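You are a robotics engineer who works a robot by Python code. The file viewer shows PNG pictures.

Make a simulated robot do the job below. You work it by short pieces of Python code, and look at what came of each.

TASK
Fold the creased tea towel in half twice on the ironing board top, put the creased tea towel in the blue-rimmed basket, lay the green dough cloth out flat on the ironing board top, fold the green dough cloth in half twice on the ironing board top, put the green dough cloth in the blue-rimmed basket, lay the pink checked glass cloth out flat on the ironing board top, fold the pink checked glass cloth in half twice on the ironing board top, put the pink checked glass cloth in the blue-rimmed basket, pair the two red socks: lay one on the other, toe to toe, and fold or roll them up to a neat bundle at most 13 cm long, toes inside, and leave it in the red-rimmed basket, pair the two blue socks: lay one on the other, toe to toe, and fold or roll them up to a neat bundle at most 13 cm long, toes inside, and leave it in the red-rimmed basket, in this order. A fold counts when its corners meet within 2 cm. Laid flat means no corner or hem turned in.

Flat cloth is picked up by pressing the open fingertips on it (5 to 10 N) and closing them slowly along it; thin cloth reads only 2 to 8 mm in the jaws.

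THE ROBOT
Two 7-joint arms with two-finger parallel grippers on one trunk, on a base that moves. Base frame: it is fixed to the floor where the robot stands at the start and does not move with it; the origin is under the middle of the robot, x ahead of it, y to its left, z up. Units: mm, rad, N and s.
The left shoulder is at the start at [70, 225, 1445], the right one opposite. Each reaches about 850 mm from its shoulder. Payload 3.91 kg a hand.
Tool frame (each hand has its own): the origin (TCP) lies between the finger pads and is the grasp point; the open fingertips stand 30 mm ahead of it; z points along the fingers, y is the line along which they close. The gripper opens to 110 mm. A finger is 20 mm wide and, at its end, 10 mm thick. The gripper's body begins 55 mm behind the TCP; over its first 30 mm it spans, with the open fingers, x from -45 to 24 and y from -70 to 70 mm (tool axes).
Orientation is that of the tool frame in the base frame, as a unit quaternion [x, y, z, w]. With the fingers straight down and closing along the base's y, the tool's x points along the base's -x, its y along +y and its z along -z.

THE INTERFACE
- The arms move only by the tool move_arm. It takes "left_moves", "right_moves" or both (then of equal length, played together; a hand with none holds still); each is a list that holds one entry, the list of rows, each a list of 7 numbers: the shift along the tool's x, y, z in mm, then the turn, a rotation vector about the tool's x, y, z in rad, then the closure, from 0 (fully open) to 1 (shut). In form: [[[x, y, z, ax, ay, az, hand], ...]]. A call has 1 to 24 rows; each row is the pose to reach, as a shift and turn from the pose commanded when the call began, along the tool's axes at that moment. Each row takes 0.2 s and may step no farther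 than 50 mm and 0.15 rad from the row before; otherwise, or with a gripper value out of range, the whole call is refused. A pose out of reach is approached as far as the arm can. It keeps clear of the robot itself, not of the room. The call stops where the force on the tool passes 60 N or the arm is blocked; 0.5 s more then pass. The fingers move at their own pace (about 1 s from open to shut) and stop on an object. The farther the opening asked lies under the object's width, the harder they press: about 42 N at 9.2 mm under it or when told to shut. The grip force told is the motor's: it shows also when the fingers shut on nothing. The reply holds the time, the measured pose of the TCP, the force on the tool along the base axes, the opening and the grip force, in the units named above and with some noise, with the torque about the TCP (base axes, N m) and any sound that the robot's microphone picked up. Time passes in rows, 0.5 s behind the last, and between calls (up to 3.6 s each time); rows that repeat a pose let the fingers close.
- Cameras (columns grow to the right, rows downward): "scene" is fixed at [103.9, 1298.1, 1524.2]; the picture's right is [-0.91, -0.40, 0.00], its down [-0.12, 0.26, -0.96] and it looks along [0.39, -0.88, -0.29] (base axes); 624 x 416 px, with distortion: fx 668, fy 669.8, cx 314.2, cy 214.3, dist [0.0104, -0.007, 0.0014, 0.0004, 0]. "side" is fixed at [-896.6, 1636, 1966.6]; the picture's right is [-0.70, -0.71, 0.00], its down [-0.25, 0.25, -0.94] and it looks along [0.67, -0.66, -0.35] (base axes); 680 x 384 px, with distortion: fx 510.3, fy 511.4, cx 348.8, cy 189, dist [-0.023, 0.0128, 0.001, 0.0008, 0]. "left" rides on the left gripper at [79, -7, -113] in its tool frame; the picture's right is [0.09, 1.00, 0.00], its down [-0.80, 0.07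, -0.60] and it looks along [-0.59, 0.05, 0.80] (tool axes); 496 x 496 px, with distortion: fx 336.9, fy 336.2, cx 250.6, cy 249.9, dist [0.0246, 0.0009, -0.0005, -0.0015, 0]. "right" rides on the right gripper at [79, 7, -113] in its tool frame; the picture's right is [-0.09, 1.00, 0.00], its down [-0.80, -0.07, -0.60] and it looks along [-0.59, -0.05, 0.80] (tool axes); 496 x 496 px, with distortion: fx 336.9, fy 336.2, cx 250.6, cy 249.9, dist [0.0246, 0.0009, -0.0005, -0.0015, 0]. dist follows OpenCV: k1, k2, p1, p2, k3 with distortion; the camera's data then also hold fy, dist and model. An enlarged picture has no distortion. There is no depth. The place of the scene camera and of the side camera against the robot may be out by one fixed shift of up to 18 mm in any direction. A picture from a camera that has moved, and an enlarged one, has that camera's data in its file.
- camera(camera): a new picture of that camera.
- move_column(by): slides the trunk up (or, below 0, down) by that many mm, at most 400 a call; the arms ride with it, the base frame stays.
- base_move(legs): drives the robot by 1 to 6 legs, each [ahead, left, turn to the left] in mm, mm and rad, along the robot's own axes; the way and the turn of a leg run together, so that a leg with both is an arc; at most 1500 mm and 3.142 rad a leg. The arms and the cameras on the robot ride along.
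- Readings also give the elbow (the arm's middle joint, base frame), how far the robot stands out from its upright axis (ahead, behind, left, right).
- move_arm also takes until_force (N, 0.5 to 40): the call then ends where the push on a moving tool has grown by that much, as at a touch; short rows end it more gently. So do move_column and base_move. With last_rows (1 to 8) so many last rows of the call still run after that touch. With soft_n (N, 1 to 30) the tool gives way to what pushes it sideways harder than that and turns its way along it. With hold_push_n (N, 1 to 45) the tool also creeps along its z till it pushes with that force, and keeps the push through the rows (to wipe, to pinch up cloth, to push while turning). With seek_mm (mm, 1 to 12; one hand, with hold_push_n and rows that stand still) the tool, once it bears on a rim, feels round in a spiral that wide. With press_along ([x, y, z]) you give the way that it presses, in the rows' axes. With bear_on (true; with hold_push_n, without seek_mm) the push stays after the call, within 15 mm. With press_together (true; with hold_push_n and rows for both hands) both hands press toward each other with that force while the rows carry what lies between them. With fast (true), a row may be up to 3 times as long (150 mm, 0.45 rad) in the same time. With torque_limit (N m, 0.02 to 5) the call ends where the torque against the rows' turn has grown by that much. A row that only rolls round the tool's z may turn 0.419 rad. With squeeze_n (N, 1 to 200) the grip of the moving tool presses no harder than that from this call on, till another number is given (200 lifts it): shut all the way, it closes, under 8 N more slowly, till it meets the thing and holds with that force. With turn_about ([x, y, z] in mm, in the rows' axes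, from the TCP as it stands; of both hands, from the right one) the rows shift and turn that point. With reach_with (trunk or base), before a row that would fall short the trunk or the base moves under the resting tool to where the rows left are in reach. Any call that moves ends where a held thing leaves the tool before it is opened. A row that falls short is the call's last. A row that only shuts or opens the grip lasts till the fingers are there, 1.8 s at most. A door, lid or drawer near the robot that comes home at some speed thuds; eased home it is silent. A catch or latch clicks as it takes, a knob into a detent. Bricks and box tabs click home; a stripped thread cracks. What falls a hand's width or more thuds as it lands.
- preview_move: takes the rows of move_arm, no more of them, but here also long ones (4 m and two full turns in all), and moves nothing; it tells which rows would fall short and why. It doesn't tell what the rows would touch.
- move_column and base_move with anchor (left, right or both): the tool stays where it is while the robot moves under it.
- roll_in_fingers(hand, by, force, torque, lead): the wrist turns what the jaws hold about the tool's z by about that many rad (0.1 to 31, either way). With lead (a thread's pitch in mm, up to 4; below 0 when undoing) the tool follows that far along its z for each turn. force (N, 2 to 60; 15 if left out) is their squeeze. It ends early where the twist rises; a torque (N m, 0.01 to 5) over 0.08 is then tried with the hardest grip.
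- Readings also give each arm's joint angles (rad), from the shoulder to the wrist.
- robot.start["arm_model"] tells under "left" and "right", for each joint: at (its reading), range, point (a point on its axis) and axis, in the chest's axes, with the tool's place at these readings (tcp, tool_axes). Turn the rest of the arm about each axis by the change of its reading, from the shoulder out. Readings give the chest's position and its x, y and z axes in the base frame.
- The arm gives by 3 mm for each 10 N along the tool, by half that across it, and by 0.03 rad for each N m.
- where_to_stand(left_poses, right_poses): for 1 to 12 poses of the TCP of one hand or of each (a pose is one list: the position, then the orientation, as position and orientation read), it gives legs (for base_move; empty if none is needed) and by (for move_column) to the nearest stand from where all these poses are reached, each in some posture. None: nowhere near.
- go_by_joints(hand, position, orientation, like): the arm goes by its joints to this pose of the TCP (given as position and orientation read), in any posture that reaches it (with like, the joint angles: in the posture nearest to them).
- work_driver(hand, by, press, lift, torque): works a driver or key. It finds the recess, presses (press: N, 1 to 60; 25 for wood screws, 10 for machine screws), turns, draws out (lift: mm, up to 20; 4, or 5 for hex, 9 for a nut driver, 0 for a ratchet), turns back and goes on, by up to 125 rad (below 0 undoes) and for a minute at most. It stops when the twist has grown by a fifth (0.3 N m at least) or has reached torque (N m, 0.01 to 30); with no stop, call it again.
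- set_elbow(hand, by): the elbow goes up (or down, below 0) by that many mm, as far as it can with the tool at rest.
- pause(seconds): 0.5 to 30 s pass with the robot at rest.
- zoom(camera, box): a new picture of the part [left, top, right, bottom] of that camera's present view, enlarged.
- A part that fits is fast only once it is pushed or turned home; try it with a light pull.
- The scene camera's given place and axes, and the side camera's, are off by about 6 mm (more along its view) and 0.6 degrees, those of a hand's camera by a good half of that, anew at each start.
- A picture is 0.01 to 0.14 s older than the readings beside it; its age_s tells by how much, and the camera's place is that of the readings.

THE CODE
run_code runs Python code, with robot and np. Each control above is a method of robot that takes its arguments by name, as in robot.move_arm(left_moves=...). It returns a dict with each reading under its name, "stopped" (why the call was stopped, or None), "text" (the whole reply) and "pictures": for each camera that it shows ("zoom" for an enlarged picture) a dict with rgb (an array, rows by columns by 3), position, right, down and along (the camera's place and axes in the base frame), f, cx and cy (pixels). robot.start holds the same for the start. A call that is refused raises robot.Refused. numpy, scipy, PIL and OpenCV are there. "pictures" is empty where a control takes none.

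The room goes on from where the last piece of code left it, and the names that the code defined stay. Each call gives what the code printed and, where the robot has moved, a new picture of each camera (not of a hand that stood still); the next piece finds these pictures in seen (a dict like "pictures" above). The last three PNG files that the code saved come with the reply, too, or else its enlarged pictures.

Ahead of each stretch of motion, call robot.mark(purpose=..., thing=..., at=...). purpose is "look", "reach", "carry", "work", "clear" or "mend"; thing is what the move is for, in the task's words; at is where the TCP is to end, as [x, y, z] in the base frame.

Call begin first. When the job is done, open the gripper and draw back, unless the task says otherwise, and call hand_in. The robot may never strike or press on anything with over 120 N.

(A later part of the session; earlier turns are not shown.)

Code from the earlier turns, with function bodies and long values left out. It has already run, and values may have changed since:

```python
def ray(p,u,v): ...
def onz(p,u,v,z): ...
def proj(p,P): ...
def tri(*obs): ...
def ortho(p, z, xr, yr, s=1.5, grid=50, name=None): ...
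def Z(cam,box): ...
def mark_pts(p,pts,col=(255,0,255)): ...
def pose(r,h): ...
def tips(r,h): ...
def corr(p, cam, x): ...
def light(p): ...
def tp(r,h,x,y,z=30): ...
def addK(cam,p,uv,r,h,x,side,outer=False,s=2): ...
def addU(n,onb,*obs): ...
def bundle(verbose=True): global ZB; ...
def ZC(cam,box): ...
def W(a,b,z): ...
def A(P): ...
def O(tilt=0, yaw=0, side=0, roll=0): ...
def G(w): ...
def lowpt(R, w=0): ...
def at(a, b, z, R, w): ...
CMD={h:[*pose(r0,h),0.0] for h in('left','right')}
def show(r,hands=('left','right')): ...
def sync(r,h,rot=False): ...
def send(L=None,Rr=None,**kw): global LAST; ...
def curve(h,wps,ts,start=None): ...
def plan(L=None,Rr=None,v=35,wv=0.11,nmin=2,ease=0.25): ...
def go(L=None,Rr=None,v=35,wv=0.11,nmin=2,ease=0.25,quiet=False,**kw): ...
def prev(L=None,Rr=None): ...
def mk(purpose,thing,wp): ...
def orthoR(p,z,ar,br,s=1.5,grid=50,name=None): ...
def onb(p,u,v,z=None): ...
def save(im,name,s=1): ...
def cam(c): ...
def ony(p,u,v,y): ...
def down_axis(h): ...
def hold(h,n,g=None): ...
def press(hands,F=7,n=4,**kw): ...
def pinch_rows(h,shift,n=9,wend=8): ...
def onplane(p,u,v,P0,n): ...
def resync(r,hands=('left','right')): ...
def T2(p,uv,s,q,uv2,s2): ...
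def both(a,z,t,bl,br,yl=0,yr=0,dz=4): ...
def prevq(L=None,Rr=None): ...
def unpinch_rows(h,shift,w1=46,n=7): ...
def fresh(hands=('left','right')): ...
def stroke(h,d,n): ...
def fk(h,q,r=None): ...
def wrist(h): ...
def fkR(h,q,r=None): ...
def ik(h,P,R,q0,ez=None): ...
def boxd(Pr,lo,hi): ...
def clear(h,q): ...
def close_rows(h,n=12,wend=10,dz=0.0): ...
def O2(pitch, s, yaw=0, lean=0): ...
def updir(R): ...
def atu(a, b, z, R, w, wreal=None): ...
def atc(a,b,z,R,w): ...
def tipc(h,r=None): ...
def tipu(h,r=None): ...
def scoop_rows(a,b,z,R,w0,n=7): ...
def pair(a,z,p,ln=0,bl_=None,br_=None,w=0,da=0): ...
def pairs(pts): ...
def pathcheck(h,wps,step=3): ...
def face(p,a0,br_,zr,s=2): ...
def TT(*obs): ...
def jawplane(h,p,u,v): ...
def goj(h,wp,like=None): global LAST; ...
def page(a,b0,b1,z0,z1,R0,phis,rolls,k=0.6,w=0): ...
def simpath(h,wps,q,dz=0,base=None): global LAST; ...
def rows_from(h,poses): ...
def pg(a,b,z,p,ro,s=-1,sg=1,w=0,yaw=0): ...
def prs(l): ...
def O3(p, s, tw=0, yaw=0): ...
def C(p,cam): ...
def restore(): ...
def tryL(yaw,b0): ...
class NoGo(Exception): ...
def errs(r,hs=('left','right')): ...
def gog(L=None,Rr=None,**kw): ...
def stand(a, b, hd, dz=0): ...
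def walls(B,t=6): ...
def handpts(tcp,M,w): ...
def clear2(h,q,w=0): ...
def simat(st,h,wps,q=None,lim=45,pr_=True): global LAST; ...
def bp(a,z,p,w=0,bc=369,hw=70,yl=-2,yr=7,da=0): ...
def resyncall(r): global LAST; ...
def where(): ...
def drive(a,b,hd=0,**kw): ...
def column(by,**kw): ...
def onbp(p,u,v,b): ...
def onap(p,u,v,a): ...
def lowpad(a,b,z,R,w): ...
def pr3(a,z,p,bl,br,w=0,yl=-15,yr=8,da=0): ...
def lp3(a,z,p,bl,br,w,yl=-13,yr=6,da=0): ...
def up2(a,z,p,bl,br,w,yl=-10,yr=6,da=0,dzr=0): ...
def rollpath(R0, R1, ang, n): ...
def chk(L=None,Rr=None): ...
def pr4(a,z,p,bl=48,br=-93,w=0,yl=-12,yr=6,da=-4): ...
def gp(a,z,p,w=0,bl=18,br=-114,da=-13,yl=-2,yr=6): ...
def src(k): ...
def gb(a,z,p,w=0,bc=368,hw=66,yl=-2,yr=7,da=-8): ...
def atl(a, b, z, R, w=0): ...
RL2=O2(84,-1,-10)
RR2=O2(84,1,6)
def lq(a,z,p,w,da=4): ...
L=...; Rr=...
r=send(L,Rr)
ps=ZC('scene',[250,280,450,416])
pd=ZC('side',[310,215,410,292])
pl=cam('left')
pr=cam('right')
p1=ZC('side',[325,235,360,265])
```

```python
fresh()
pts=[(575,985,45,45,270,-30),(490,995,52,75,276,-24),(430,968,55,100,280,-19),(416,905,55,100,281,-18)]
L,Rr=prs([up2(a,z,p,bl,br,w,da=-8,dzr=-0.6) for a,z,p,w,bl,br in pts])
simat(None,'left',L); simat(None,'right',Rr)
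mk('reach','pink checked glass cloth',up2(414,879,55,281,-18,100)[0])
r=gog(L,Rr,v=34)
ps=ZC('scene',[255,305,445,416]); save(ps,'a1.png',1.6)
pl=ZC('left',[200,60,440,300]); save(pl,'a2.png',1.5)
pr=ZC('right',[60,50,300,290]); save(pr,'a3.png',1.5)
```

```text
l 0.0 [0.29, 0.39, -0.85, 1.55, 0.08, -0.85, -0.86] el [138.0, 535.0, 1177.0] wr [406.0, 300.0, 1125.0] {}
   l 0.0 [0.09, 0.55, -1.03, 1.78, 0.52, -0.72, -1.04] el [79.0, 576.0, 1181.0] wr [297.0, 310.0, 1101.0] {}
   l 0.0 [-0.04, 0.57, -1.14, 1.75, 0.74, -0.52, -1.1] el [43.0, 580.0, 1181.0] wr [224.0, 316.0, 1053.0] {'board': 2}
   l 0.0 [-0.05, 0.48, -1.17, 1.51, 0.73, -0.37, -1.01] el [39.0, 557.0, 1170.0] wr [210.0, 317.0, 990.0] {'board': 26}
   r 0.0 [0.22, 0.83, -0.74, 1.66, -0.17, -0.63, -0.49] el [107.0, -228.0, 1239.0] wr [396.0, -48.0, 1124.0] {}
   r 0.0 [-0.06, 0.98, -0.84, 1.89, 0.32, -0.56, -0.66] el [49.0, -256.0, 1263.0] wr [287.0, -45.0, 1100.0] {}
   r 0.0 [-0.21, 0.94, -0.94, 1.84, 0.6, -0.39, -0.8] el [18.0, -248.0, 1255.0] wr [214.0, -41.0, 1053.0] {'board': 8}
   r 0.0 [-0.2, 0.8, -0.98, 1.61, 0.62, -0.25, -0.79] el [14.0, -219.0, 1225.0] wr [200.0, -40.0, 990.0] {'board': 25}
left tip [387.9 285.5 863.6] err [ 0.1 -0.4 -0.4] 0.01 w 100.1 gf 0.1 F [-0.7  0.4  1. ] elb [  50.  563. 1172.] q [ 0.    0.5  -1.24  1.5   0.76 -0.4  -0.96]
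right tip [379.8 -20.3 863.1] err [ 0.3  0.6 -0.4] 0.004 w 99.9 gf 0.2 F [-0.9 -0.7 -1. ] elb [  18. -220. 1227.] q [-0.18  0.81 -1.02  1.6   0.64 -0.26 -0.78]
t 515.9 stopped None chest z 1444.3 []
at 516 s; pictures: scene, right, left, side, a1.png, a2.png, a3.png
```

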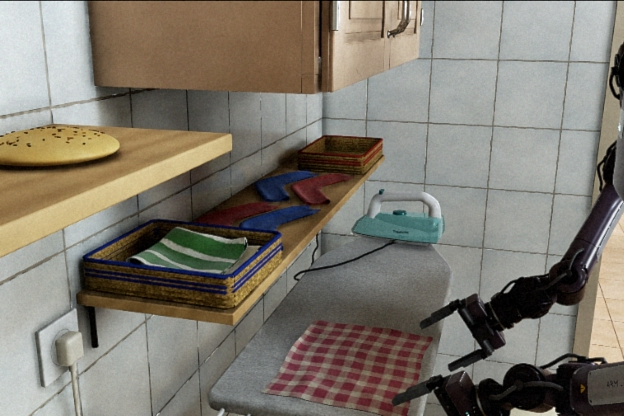

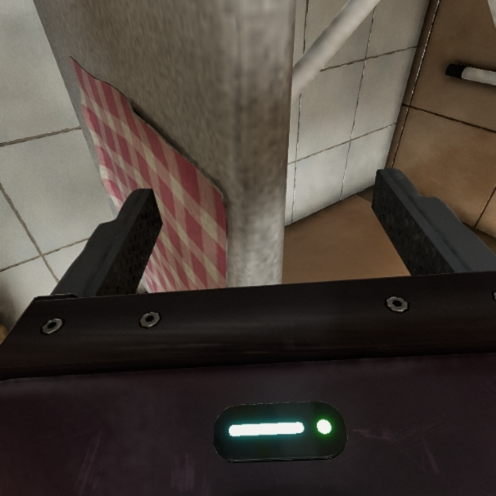

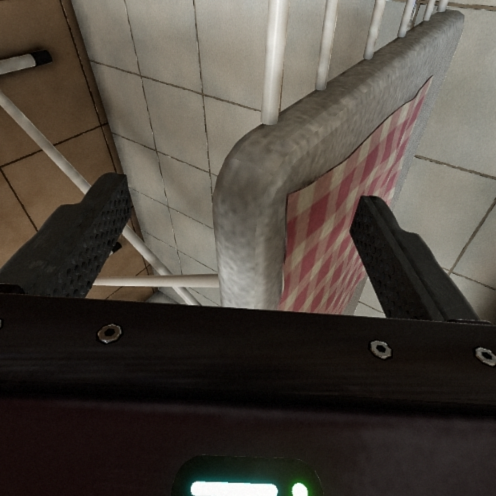

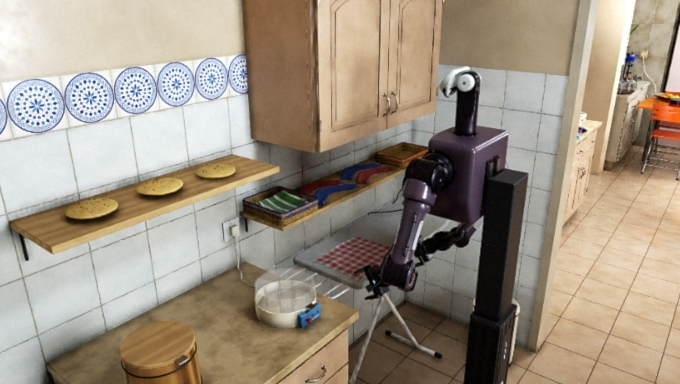

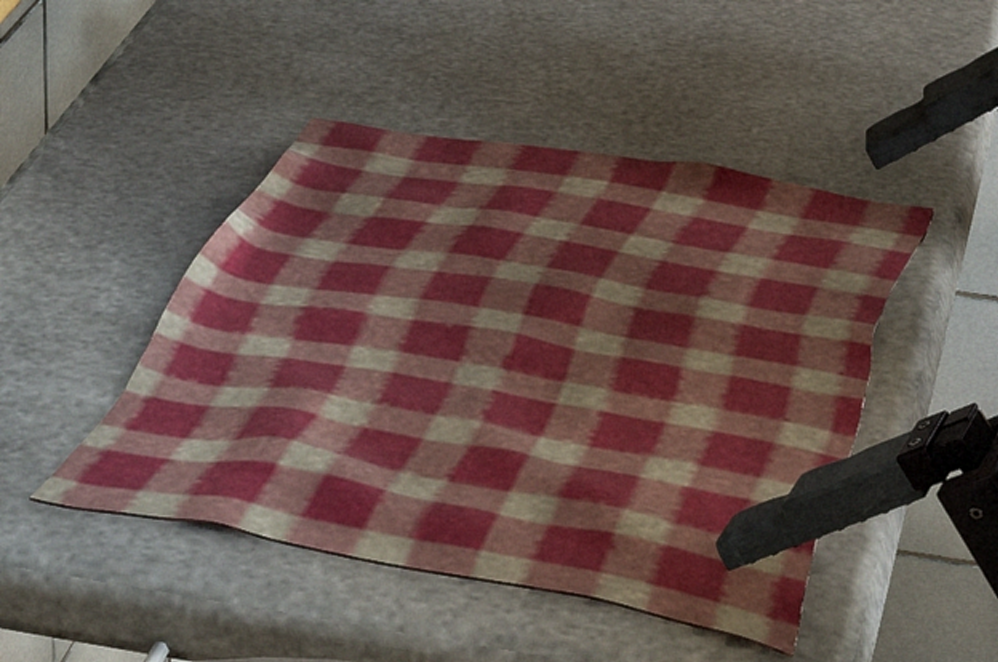

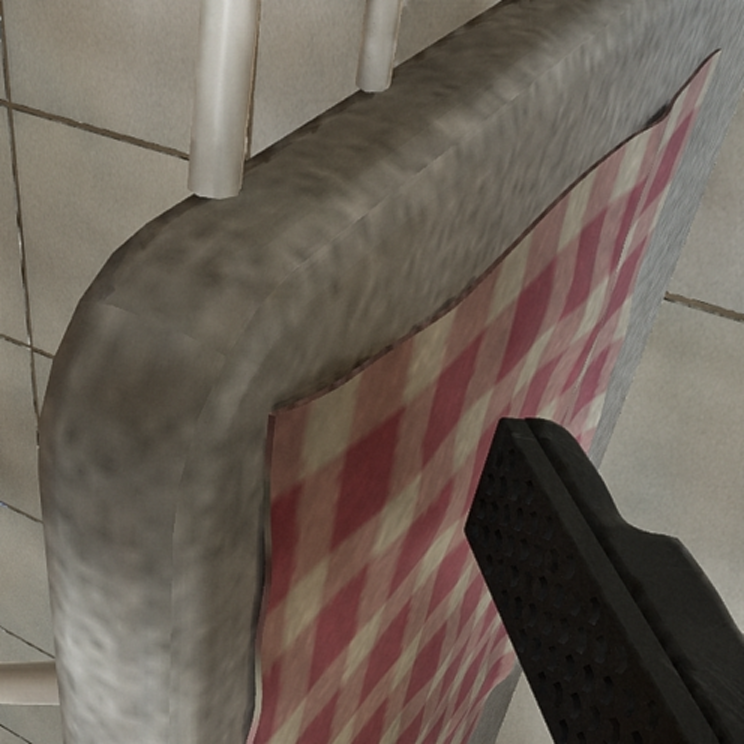

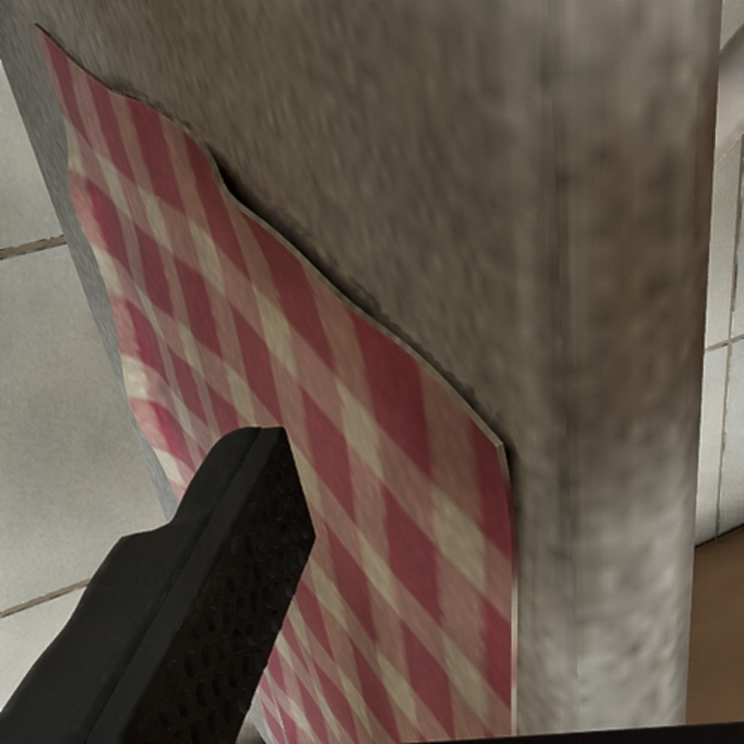

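```python
print(TT((ps,793/1.6,654/1.6),(pl,272/1.5,414/1.5)),TT((ps,933/1.6,209/1.6),(pr,500/1.5,444/1.5)))
fresh()
L,Rr=prs([up2(414,885,55,281,-18,100,da=-8,dzr=-0.6),up2(414,879,55,281,-18,100,da=-8,dzr=-0.8)])
r=go(L,Rr,v=9)
mk('work','pink checked glass cloth',up2(366,884,84,278,-21,0)[0])
L,Rr=prs([up2(392,879,55,280,-19,100,da=-4,dzr=-0.8),up2(370,879,56,278,-21,100,dzr=-0.8)])
chk(L,Rr); r=go(L,Rr,v=9)
L,Rr=prs([up2(367,883,62,278,-21,88),up2(367,888,74,278,-21,66),up2(367.5,892,84,278,-21,44)])
r=gog(L,Rr,v=14)
pl=ZC('left',[170,110,370,310]); save(pl,'a1.png',1.3)
pr=ZC('right',[130,100,330,300]); save(pr,'a2.png',1.3)
pd=ZC('side',[345,240,415,292]); save(pd,'a3.png',1.3)
ps=ZC('scene',[385,305,465,416])
```

```text
(array([395.3, 295.5, 881.8]), [0.5, 0.5]) (array([386.4, -27.3, 881.5]), [0.7, 0.7])
left tip [386.4 287.1 839.7] err [0.6 1.1 1.6] 0.009 w 100.5 gf 1.0 F [-0.7 -1.   5.1] elb [  52.  550. 1167.] q [ 0.    0.45 -1.24  1.4   0.75 -0.34 -0.92]
right tip [377.7 -21.5 839.5] err [ 0.1 -0.5  2.1] 0.008 w 100.1 gf 1.5 F [-2.4 -0.5  3.3] elb [  19. -206. 1215.] q [-0.16  0.75 -1.03  1.49  0.64 -0.19 -0.77]
t 517.1 stopped None chest z 1444.5 []
left tip [342.4 283.3 837.7] err [-0.1  0.4  0.1] 0.005 w 100.1 gf 0.0 F [-0.4  0.1  2.4] elb [  29.  550. 1167.] q [-0.08  0.45 -1.28  1.41  0.86 -0.29 -0.97]
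right tip [341.1 -23.9 837.1] err [-1.1  0.   0.5] 0.004 w 99.9 gf 0.2 F [-0.7 -0.8 -2.2] elb [   2. -209. 1220.] q [-0.24  0.76 -1.04  1.51  0.72 -0.15 -0.78]
t 518.7 stopped None chest z 1444.1 []
left tip [366.1 279.1 870.8] err [0.8 0.7 0.7] 0.003 w 44.0 gf 0.1 F [-1.2  1.9  2.5] elb [  29.  478. 1147.] q [-0.07  0.2  -1.26  0.92  1.17  0.29 -0.79]
right tip [365.4 -21.4 870.7] err [ 0.2 -0.3  0.5] 0.008 w 43.8 gf 0.1 F [-1.8 -1.5 -1.5] elb [  -0. -134. 1173.] q [-0.21  0.47 -1.    1.05  1.08  0.42 -0.67]
t 520.5 stopped None chest z 1444.3 []
at 520 s; pictures: scene, right, left, side, a1.png, a2.png, a3.png
```

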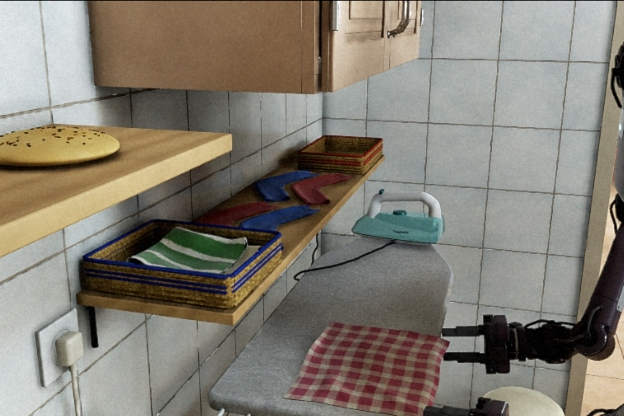

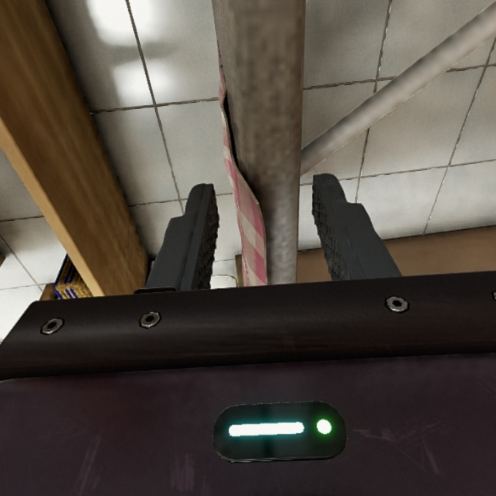

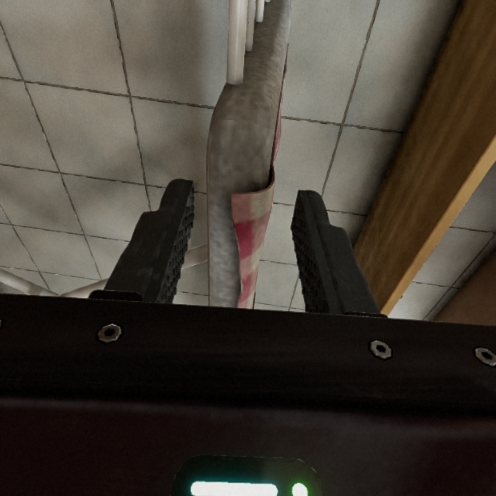

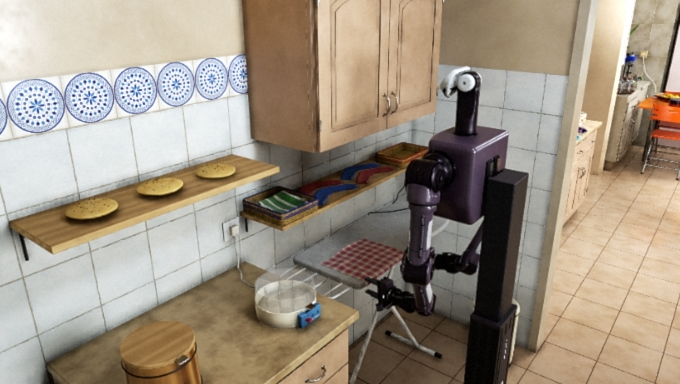

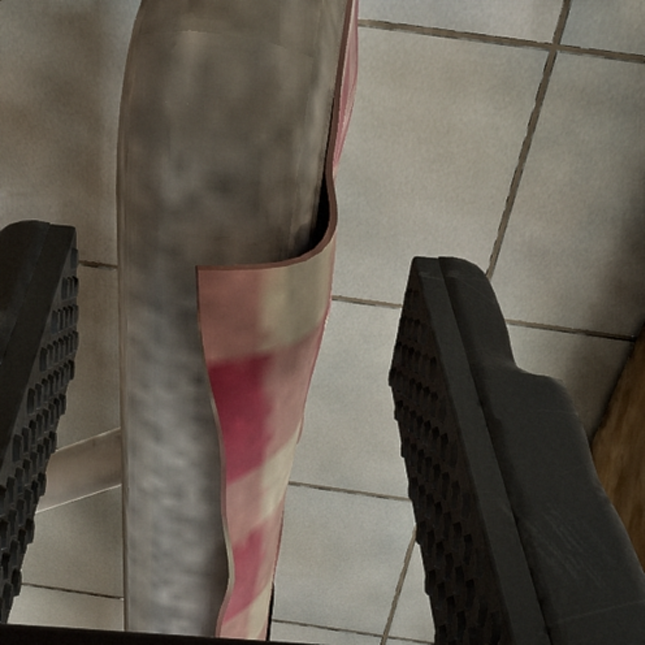

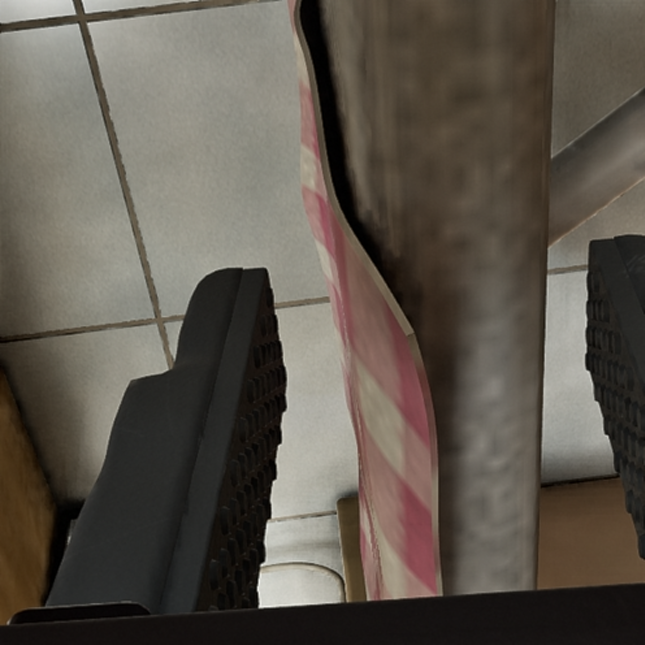

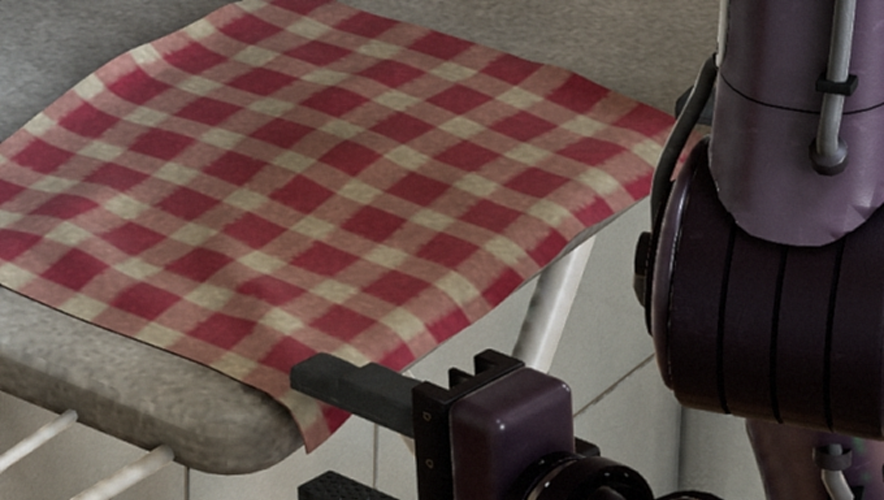

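```python
print('L',TT((pd,307/1.3,453/1.3),(pl,197/1.3,267/1.3)))
print('L2',TT((pd,350/1.3,418/1.3),(pl,208/1.3,365/1.3)))
print([onbp(pl,u/1.3,v/1.3,292) for u,v in((197,267),(260,266),(310,257),(335,220))])
save(ps,'a1.png',1.5)
print([onbp(pr,u/1.3,v/1.3,-30) for u,v in((413,335),(380,280),(340,220))])
```

```text
L (array([358.2, 291.6, 866.8]), [0.1, 0.1])
L2 (array([357.1, 269.7, 870.8]), [5.1, 5.1])
[array([357.7, 292. , 866.9]), array([359.7, 292. , 874.8]), array([363.1, 292. , 881. ]), array([372.3, 292. , 883.6])]
[array([350.7, -30. , 875.5]), array([365. , -30. , 878.4]), array([383.4, -30. , 882.6])]
at 520 s; pictures: a1.png
```

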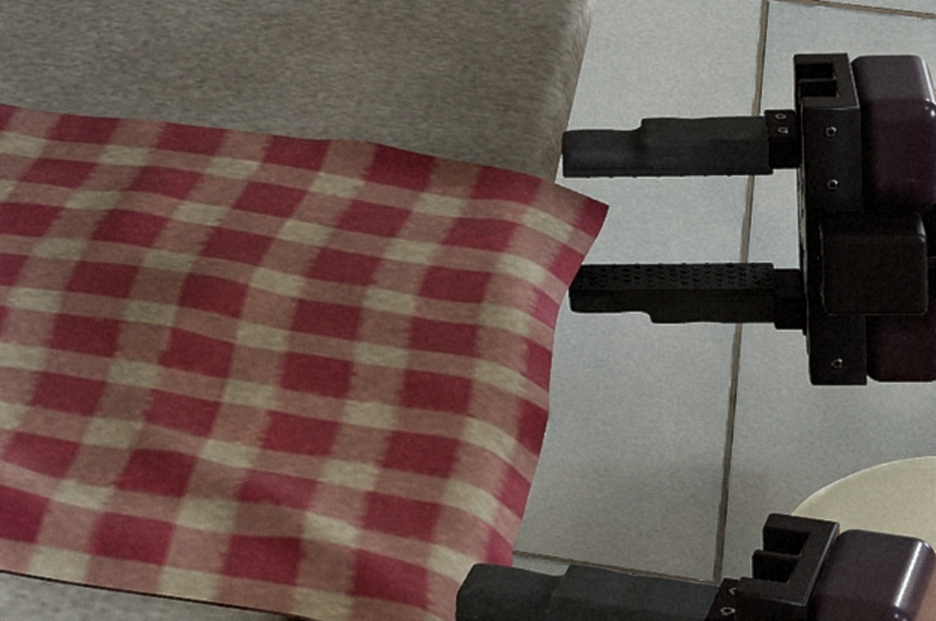

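```python
fresh()
L=[lowpad(367.5,281,858,RL2,38),lowpad(368,282,866,RL2,32),lowpad(364,283,871.5,RL2,28),lowpad(360,283,877,RL2,26),lowpad(358,283,883,RL2,24)]
Rr=[lowpad(364,-21,858,RR2,38),lowpad(364,-21,866,RR2,32),lowpad(364,-21,872,RR2,28),lowpad(363,-21,877,RR2,26),lowpad(362,-21,883,RR2,24)]
chk(L,Rr); r=send(L,Rr); show(r)
pl=ZC('left',[180,130,320,270]); save(pl,'a1.png',1.3)
pr=ZC('right',[190,120,330,260]); save(pr,'a2.png',1.3)
pd=ZC('side',[355,255,395,288]); save(pd,'a3.png',1.3)
```

```text
left tip [359.4 283.  894.3] err [ 0.1  0.3 -0.7] 0.004 w 24.2 gf 0.1 F [0.5 0.8 1.6] elb [  23.  505. 1153.] q [-0.09  0.3  -1.3   1.1   1.18  0.23 -0.86]
right tip [362.9 -20.9 894.8] err [-0.3  0.1 -0.1] 0.005 w 23.5 gf 0.0 F [-1.5 -0.6 -1.6] elb [  -8. -158. 1186.] q [-0.24  0.55 -1.01  1.22  1.08  0.35 -0.73]
t 522.1 stopped None chest z 1444.3 []
at 522 s; pictures: scene, right, left, side, a1.png, a2.png, a3.png
```

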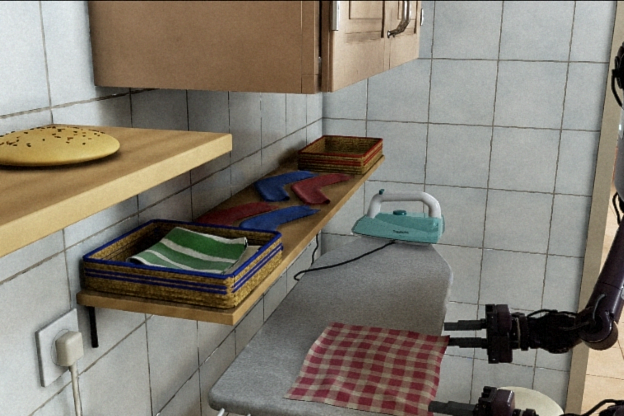

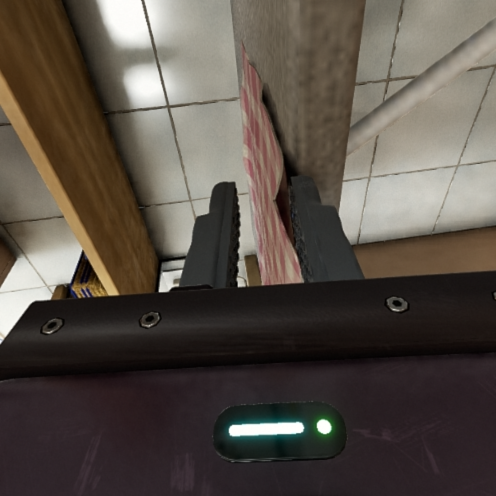

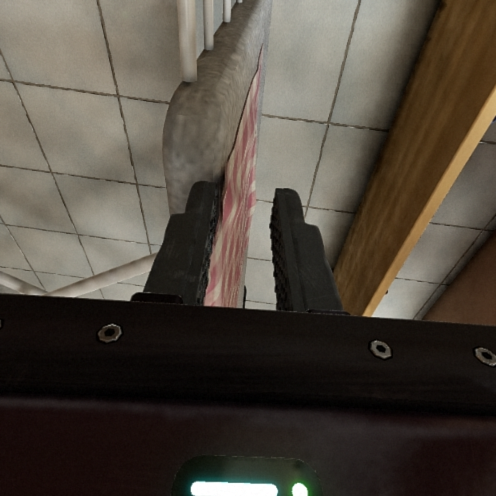

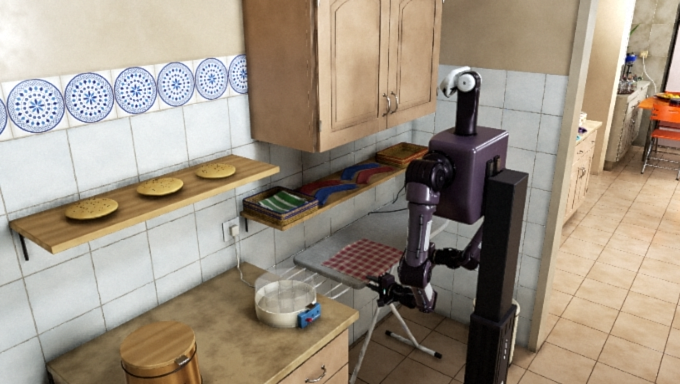

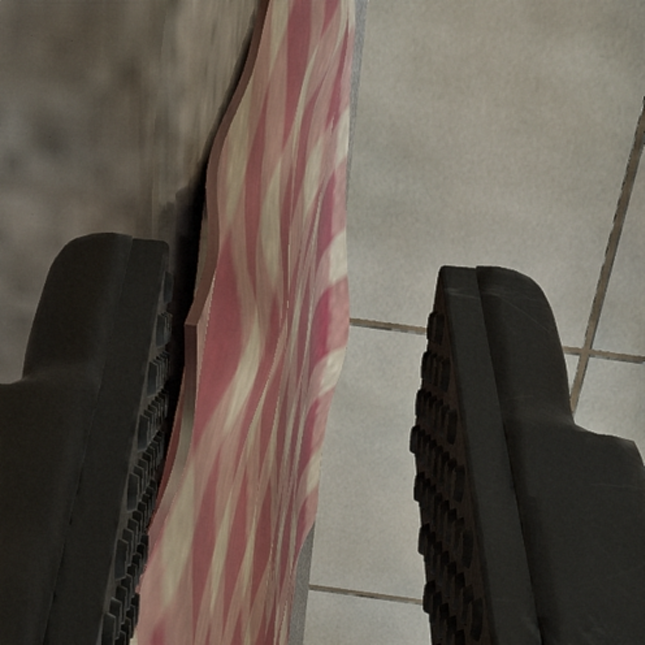

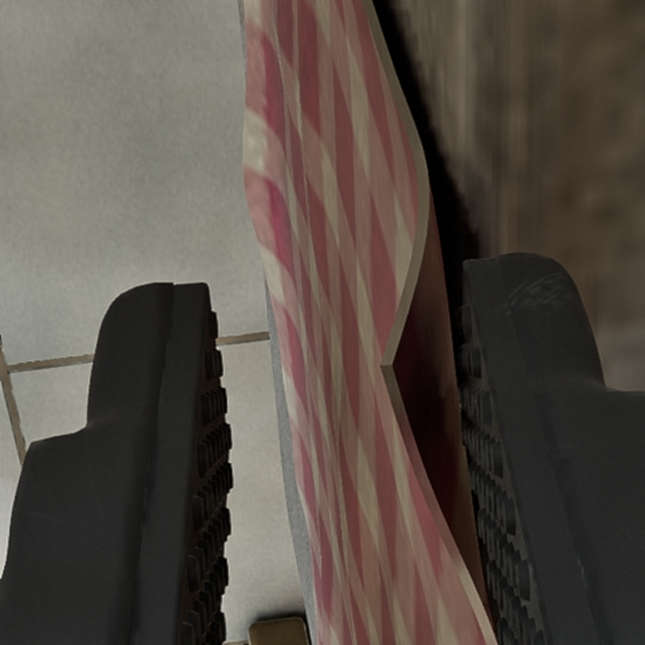

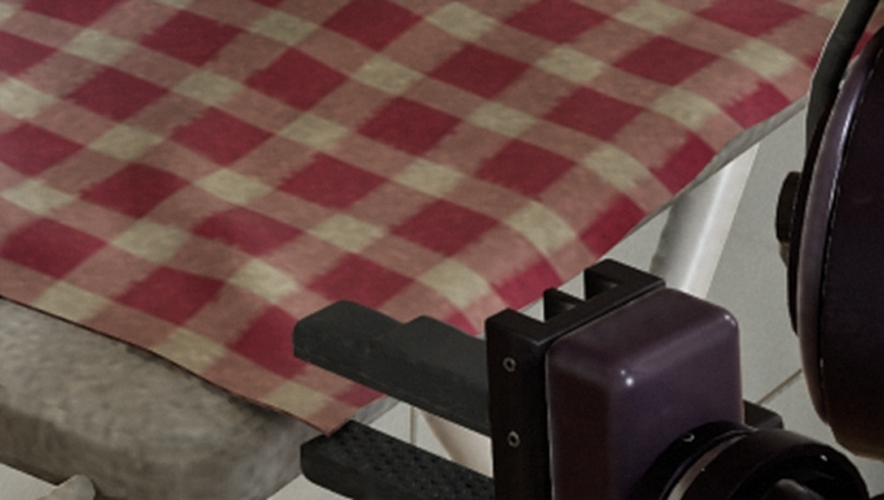

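```python
cL=TT((pd,330/1.3,436/1.3),(pl,191/1.3,322/1.3)); print(cL, onbp(pr,387/1.3,366/1.3,-30))
ws=(14,6,0,0,0)
r=send([lowpad(358.5,283,883,RL2,w) for w in ws],[lowpad(362,-21,883,RR2,w) for w in ws]); show(r)
ps=ZC('scene',[425,325,465,355]); save(ps,'a1.png',1.3)
```

```text
(array([348.8, 293.2, 886.8]), [0.4, 0.4]) [349.1 -30.  892.7]
left tip [357.9 282.7 882.8] err [-0.6 -0.2 -0.3] 0.005 w 1.5 gf 42.0 F [0.5 1.3 1.8] elb [  23.  493. 1150.] q [-0.09  0.26 -1.28  1.02  1.19  0.27 -0.82]
right tip [361.1 -21.  883. ] err [-0.9  0.1  0.1] 0.004 w 1.8 gf 42.0 F [-1.  -0.3 -0.2] elb [  -7. -146. 1180.] q [-0.23  0.52 -1.    1.15  1.08  0.38 -0.7 ]
t 523.2 stopped None chest z 1444.3 []
at 523 s; pictures: scene, right, left, side, a1.png
```

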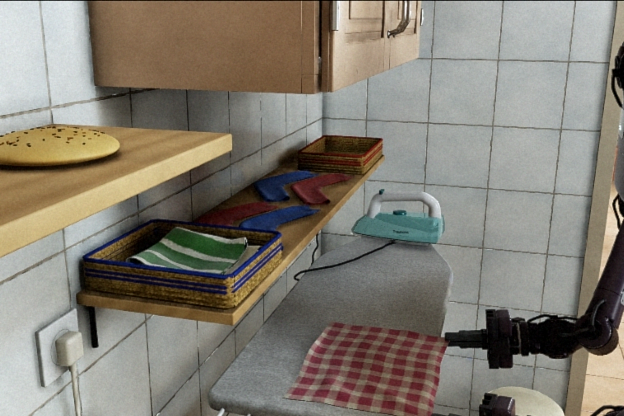

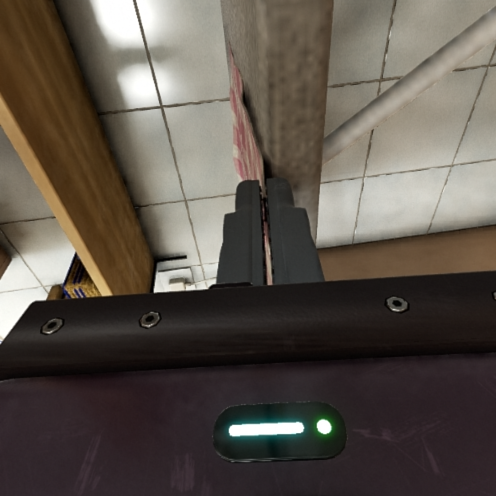

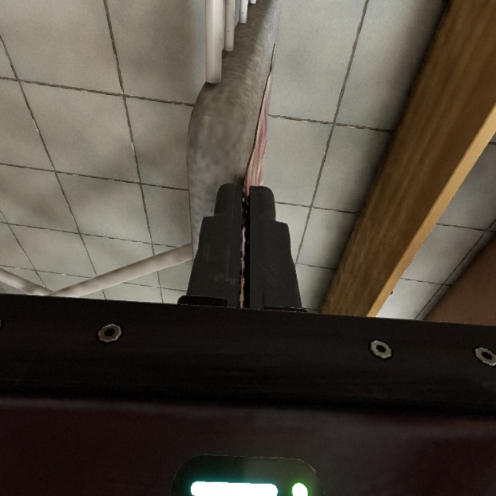

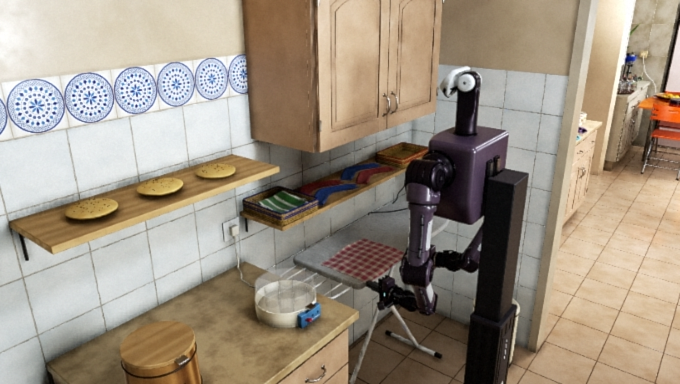

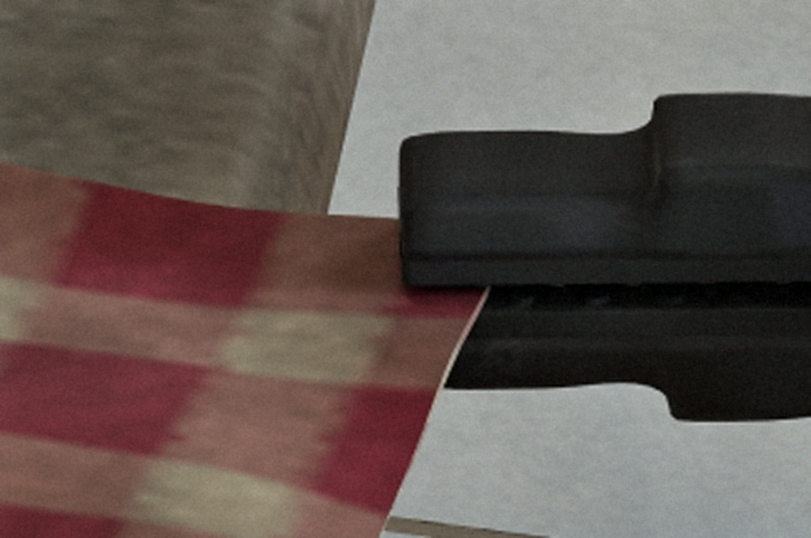

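```python
pts=[(360,940,84,279,-24,3),(358,1030,84,271,-32,3),(338,1110,86,262,-41,2),(324,1146,87,258,-45,2),(324,1085,85,257,-46,2),(400,1045,72,257,-46,2),(480,992,56,257,-46,2),(540,952,46,257,-46,2),(574,933,41,257,-46,2)]
L,Rr=prs([pr3(a,z,p,bl,br,yl=-10,yr=6,da=d) for a,z,p,bl,br,d in pts])
mk('work','pink checked glass cloth',pr3(369,895,80,257,-46)[0])
r=gog(L,Rr,v=26)
ps=ZC('scene',[380,300,470,416]); save(ps,'a1.png',1.6)
pd=ZC('side',[345,235,420,292]); save(pd,'a2.png',1.5)
```

```text
left tip [574.4 266.8 931.4] err [-0.7  0.  -0.3] 0.005 w 1.5 gf 41.9 F [-0.7  0.1  1.7] elb [ 134.  497. 1164.] q [ 0.26  0.25 -0.71  1.39 -0.01 -0.76 -0.83]
right tip [576.8 -54.9 932.1] err [ 0.1  1.  -0.1] 0.002 w 1.8 gf 42.1 F [-3.  -0.6 -2.4] elb [ 125. -206. 1228.] q [ 0.28  0.74 -0.7   1.46 -0.3  -0.53 -0.44]
t 529.9 stopped None chest z 1444.2 []
at 530 s; pictures: scene, right, left, side, a1.png, a2.png
```

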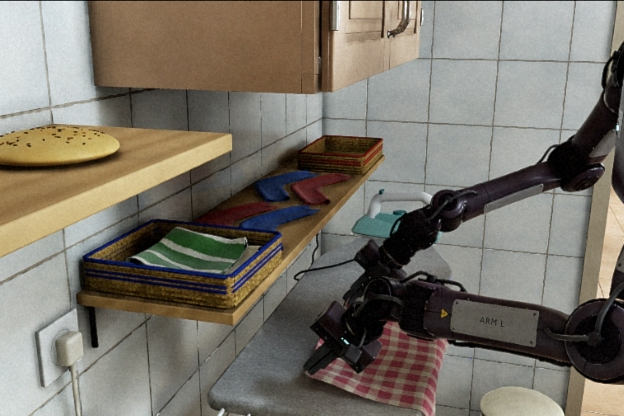

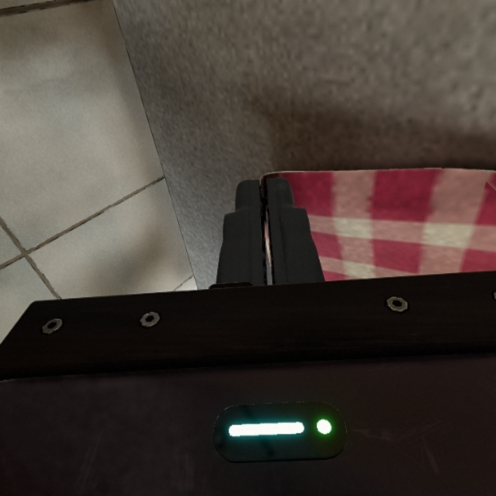

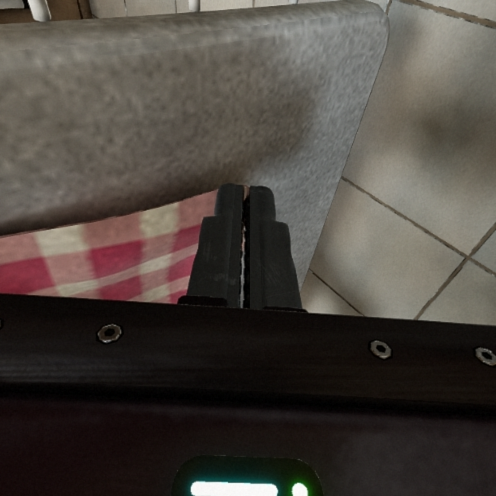

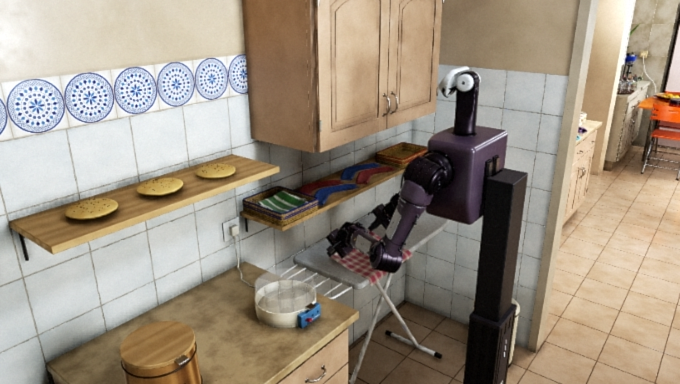

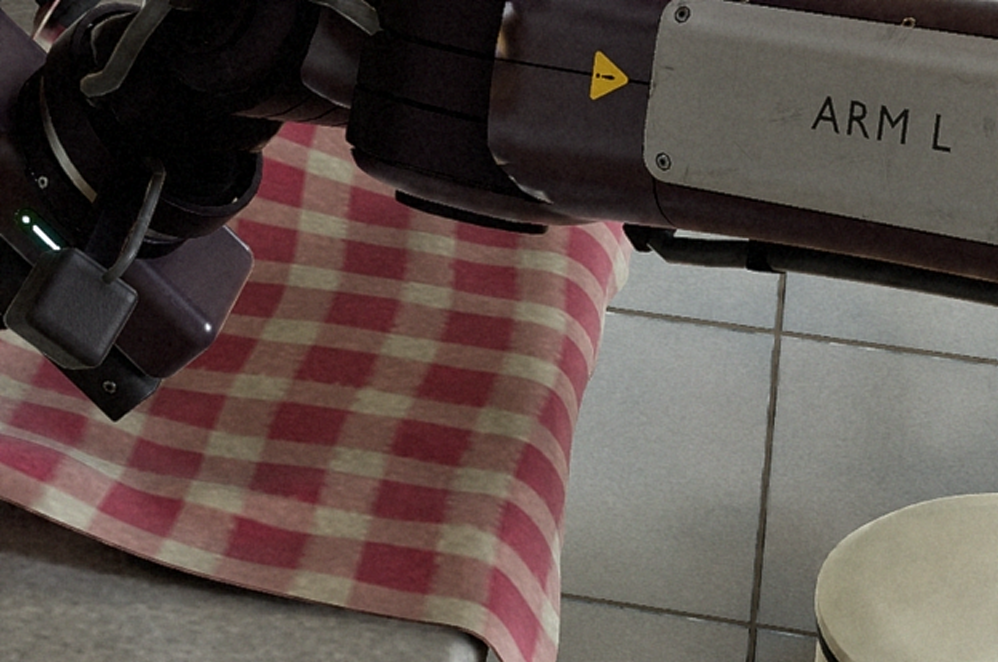

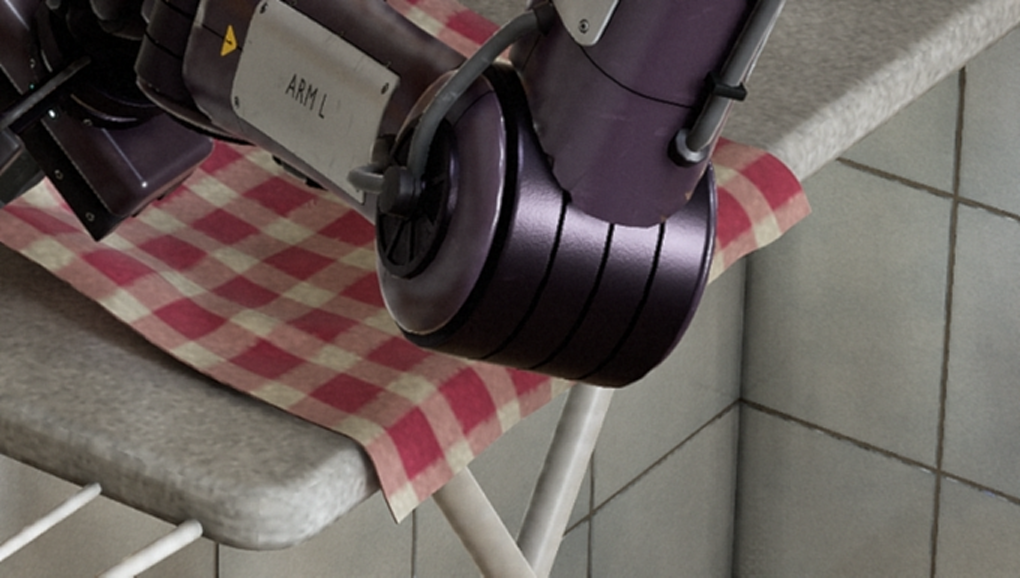

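```python
print('bend',onb(pd,350/1.5,436/1.5,881),onb(pd,250/1.5,395/1.5,881),onb(ps,455/1.6,626/1.6,881))
b0=onb(pd,350/1.5,436/1.5,881)[1]
print([onbp(pd,u/1.5,v/1.5,b0) for u,v in((350,436),(368,455),(397,523))])
b1=onb(pd,765/1.5,150/1.5,881); print(b1)
print([onbp(pd,u/1.5,v/1.5,b1[1]) for u,v in((765,150),(795,175),(812,211))])
```

```text
bend [382.5 252.2 881. ] [433.7 250.5 881. ] [382.3 252.6 881. ]
[array([382.4, 252.2, 881. ]), array([373.5, 252.2, 875.5]), array([358.7, 252.2, 849.4])]
[376.9 -62.8 881. ]
[array([376.9, -62.8, 881. ]), array([361. , -62.8, 873.6]), array([351.4, -62.8, 858.5])]
at 530 s; pictures: none, as the robot has not moved
```

```python
fresh()
L,Rr=prs([pr3(588,933,41,257,-46,yl=-10,yr=6,da=2)])
r=gog(L,Rr,v=8,quiet=True)
pts=[(548,968,47,255,-48),(478,955,56,251,-51),(425,924,65,247,-54),(392,906,72,245,-56)]
L,Rr=prs([pr3(a,z,p,bl,br,yl=-10,yr=6,da=3) for a,z,p,bl,br in pts])
r=gog(L,Rr,v=24)
ps=ZC('scene',[340,295,470,416]); save(ps,'a1.png',1.6)
pl=ZC('left',[120,130,320,330]); save(pl,'a2.png',1.3)
pr=ZC('right',[190,110,390,310]); save(pr,'a3.png',1.3)
```

```text
left tip [393.8 254.8 904.7] err [ 0.2 -0.1 -0.7] 0.002 w 1.5 gf 41.8 F [-0.  -0.9  1.9] elb [  25.  517. 1155.] q [-0.09  0.33 -1.19  1.38  0.93 -0.03 -1.05]
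right tip [394.7 -57.2 905.7] err [-0.3 -1.2 -0.3] 0.004 w 1.8 gf 41.9 F [-0.8 -1.5  0.4] elb [  -7. -213. 1225.] q [-0.29  0.78 -0.88  1.51  0.79  0.1  -0.76]
t 534.5 stopped None chest z 1444.2 []
at 535 s; pictures: scene, right, left, side, a1.png, a2.png, a3.png
```

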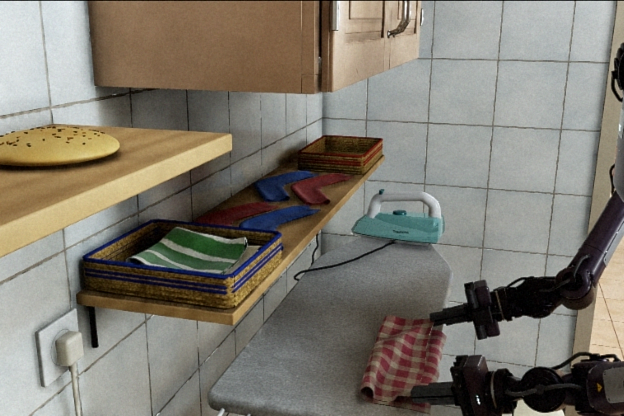

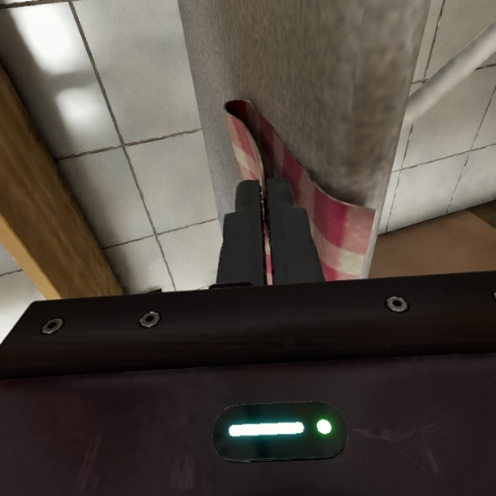

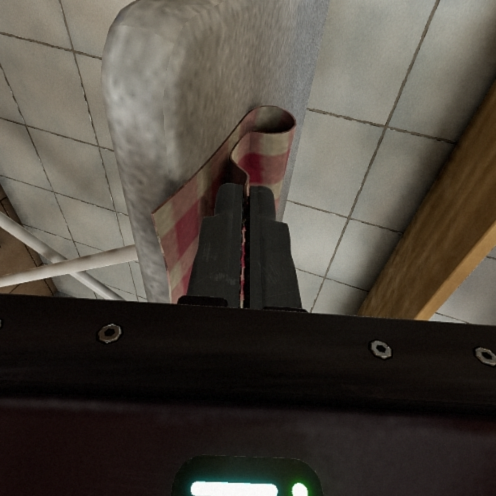

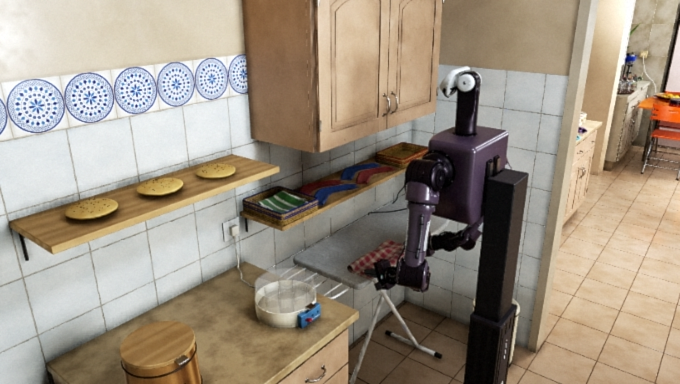

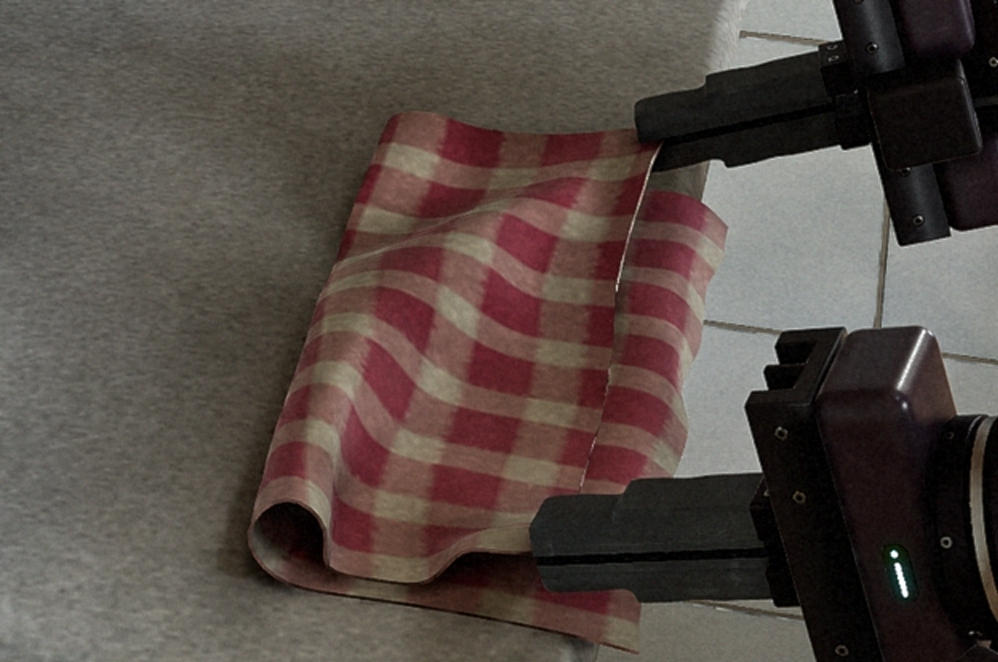

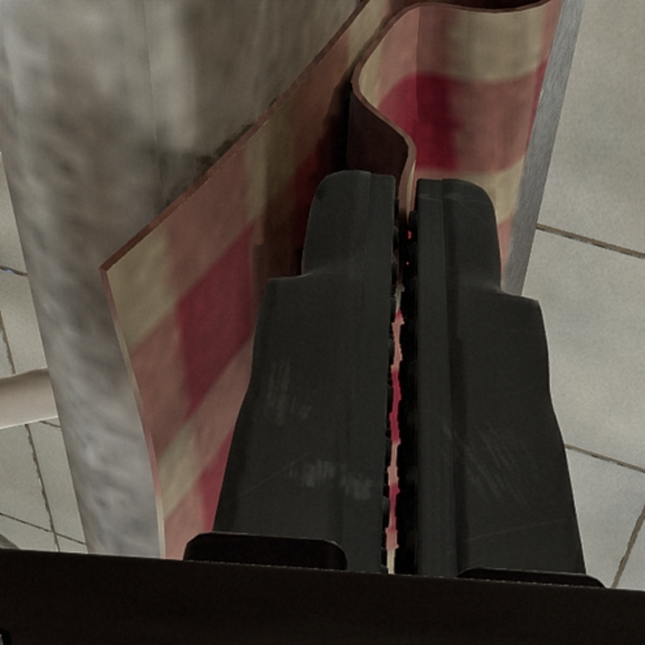

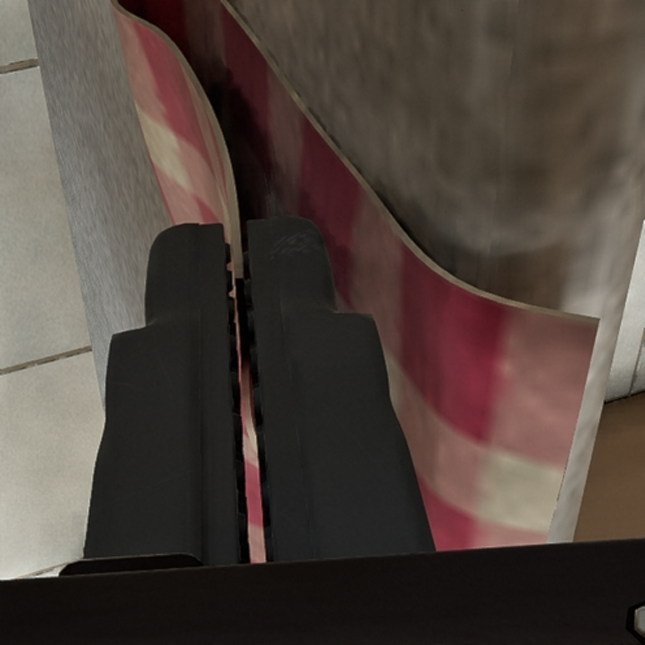

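```python
print('BL',TT((ps,639/1.6,653/1.6),(pl,103/1.3,268/1.3)),'BR',TT((ps,727/1.6,226/1.6),(pr,599/1.3,320/1.3)))
print([onbp(pr,u/1.3,v/1.3,-60) for u,v in((599,320),(520,308),(450,275),(400,230),(330,140))])
print([onbp(pl,u/1.3,v/1.3,254) for u,v in((103,268),(150,225),(200,180),(260,120))])
print(tipc('left'),tipc('right'))
```

```text
BL (array([359.3, 256.6, 879.2]), [0.7, 0.7]) BR (array([360.1, -63.1, 869.5]), [0.2, 0.2])
[array([363.7, -60. , 866.7]), array([370.3, -60. , 874.5]), array([381.4, -60. , 879.1]), array([395.2, -60. , 880. ]), array([426.5, -60. , 877.8])]
[array([361.6, 254. , 878.2]), array([371.2, 254. , 879.3]), array([382.4, 254. , 880.6]), array([398.9, 254. , 881.7])]
[392.2 244.9 905.2] [394.7 -57.2 905.7]
at 535 s; pictures: none, as the robot has not moved
```

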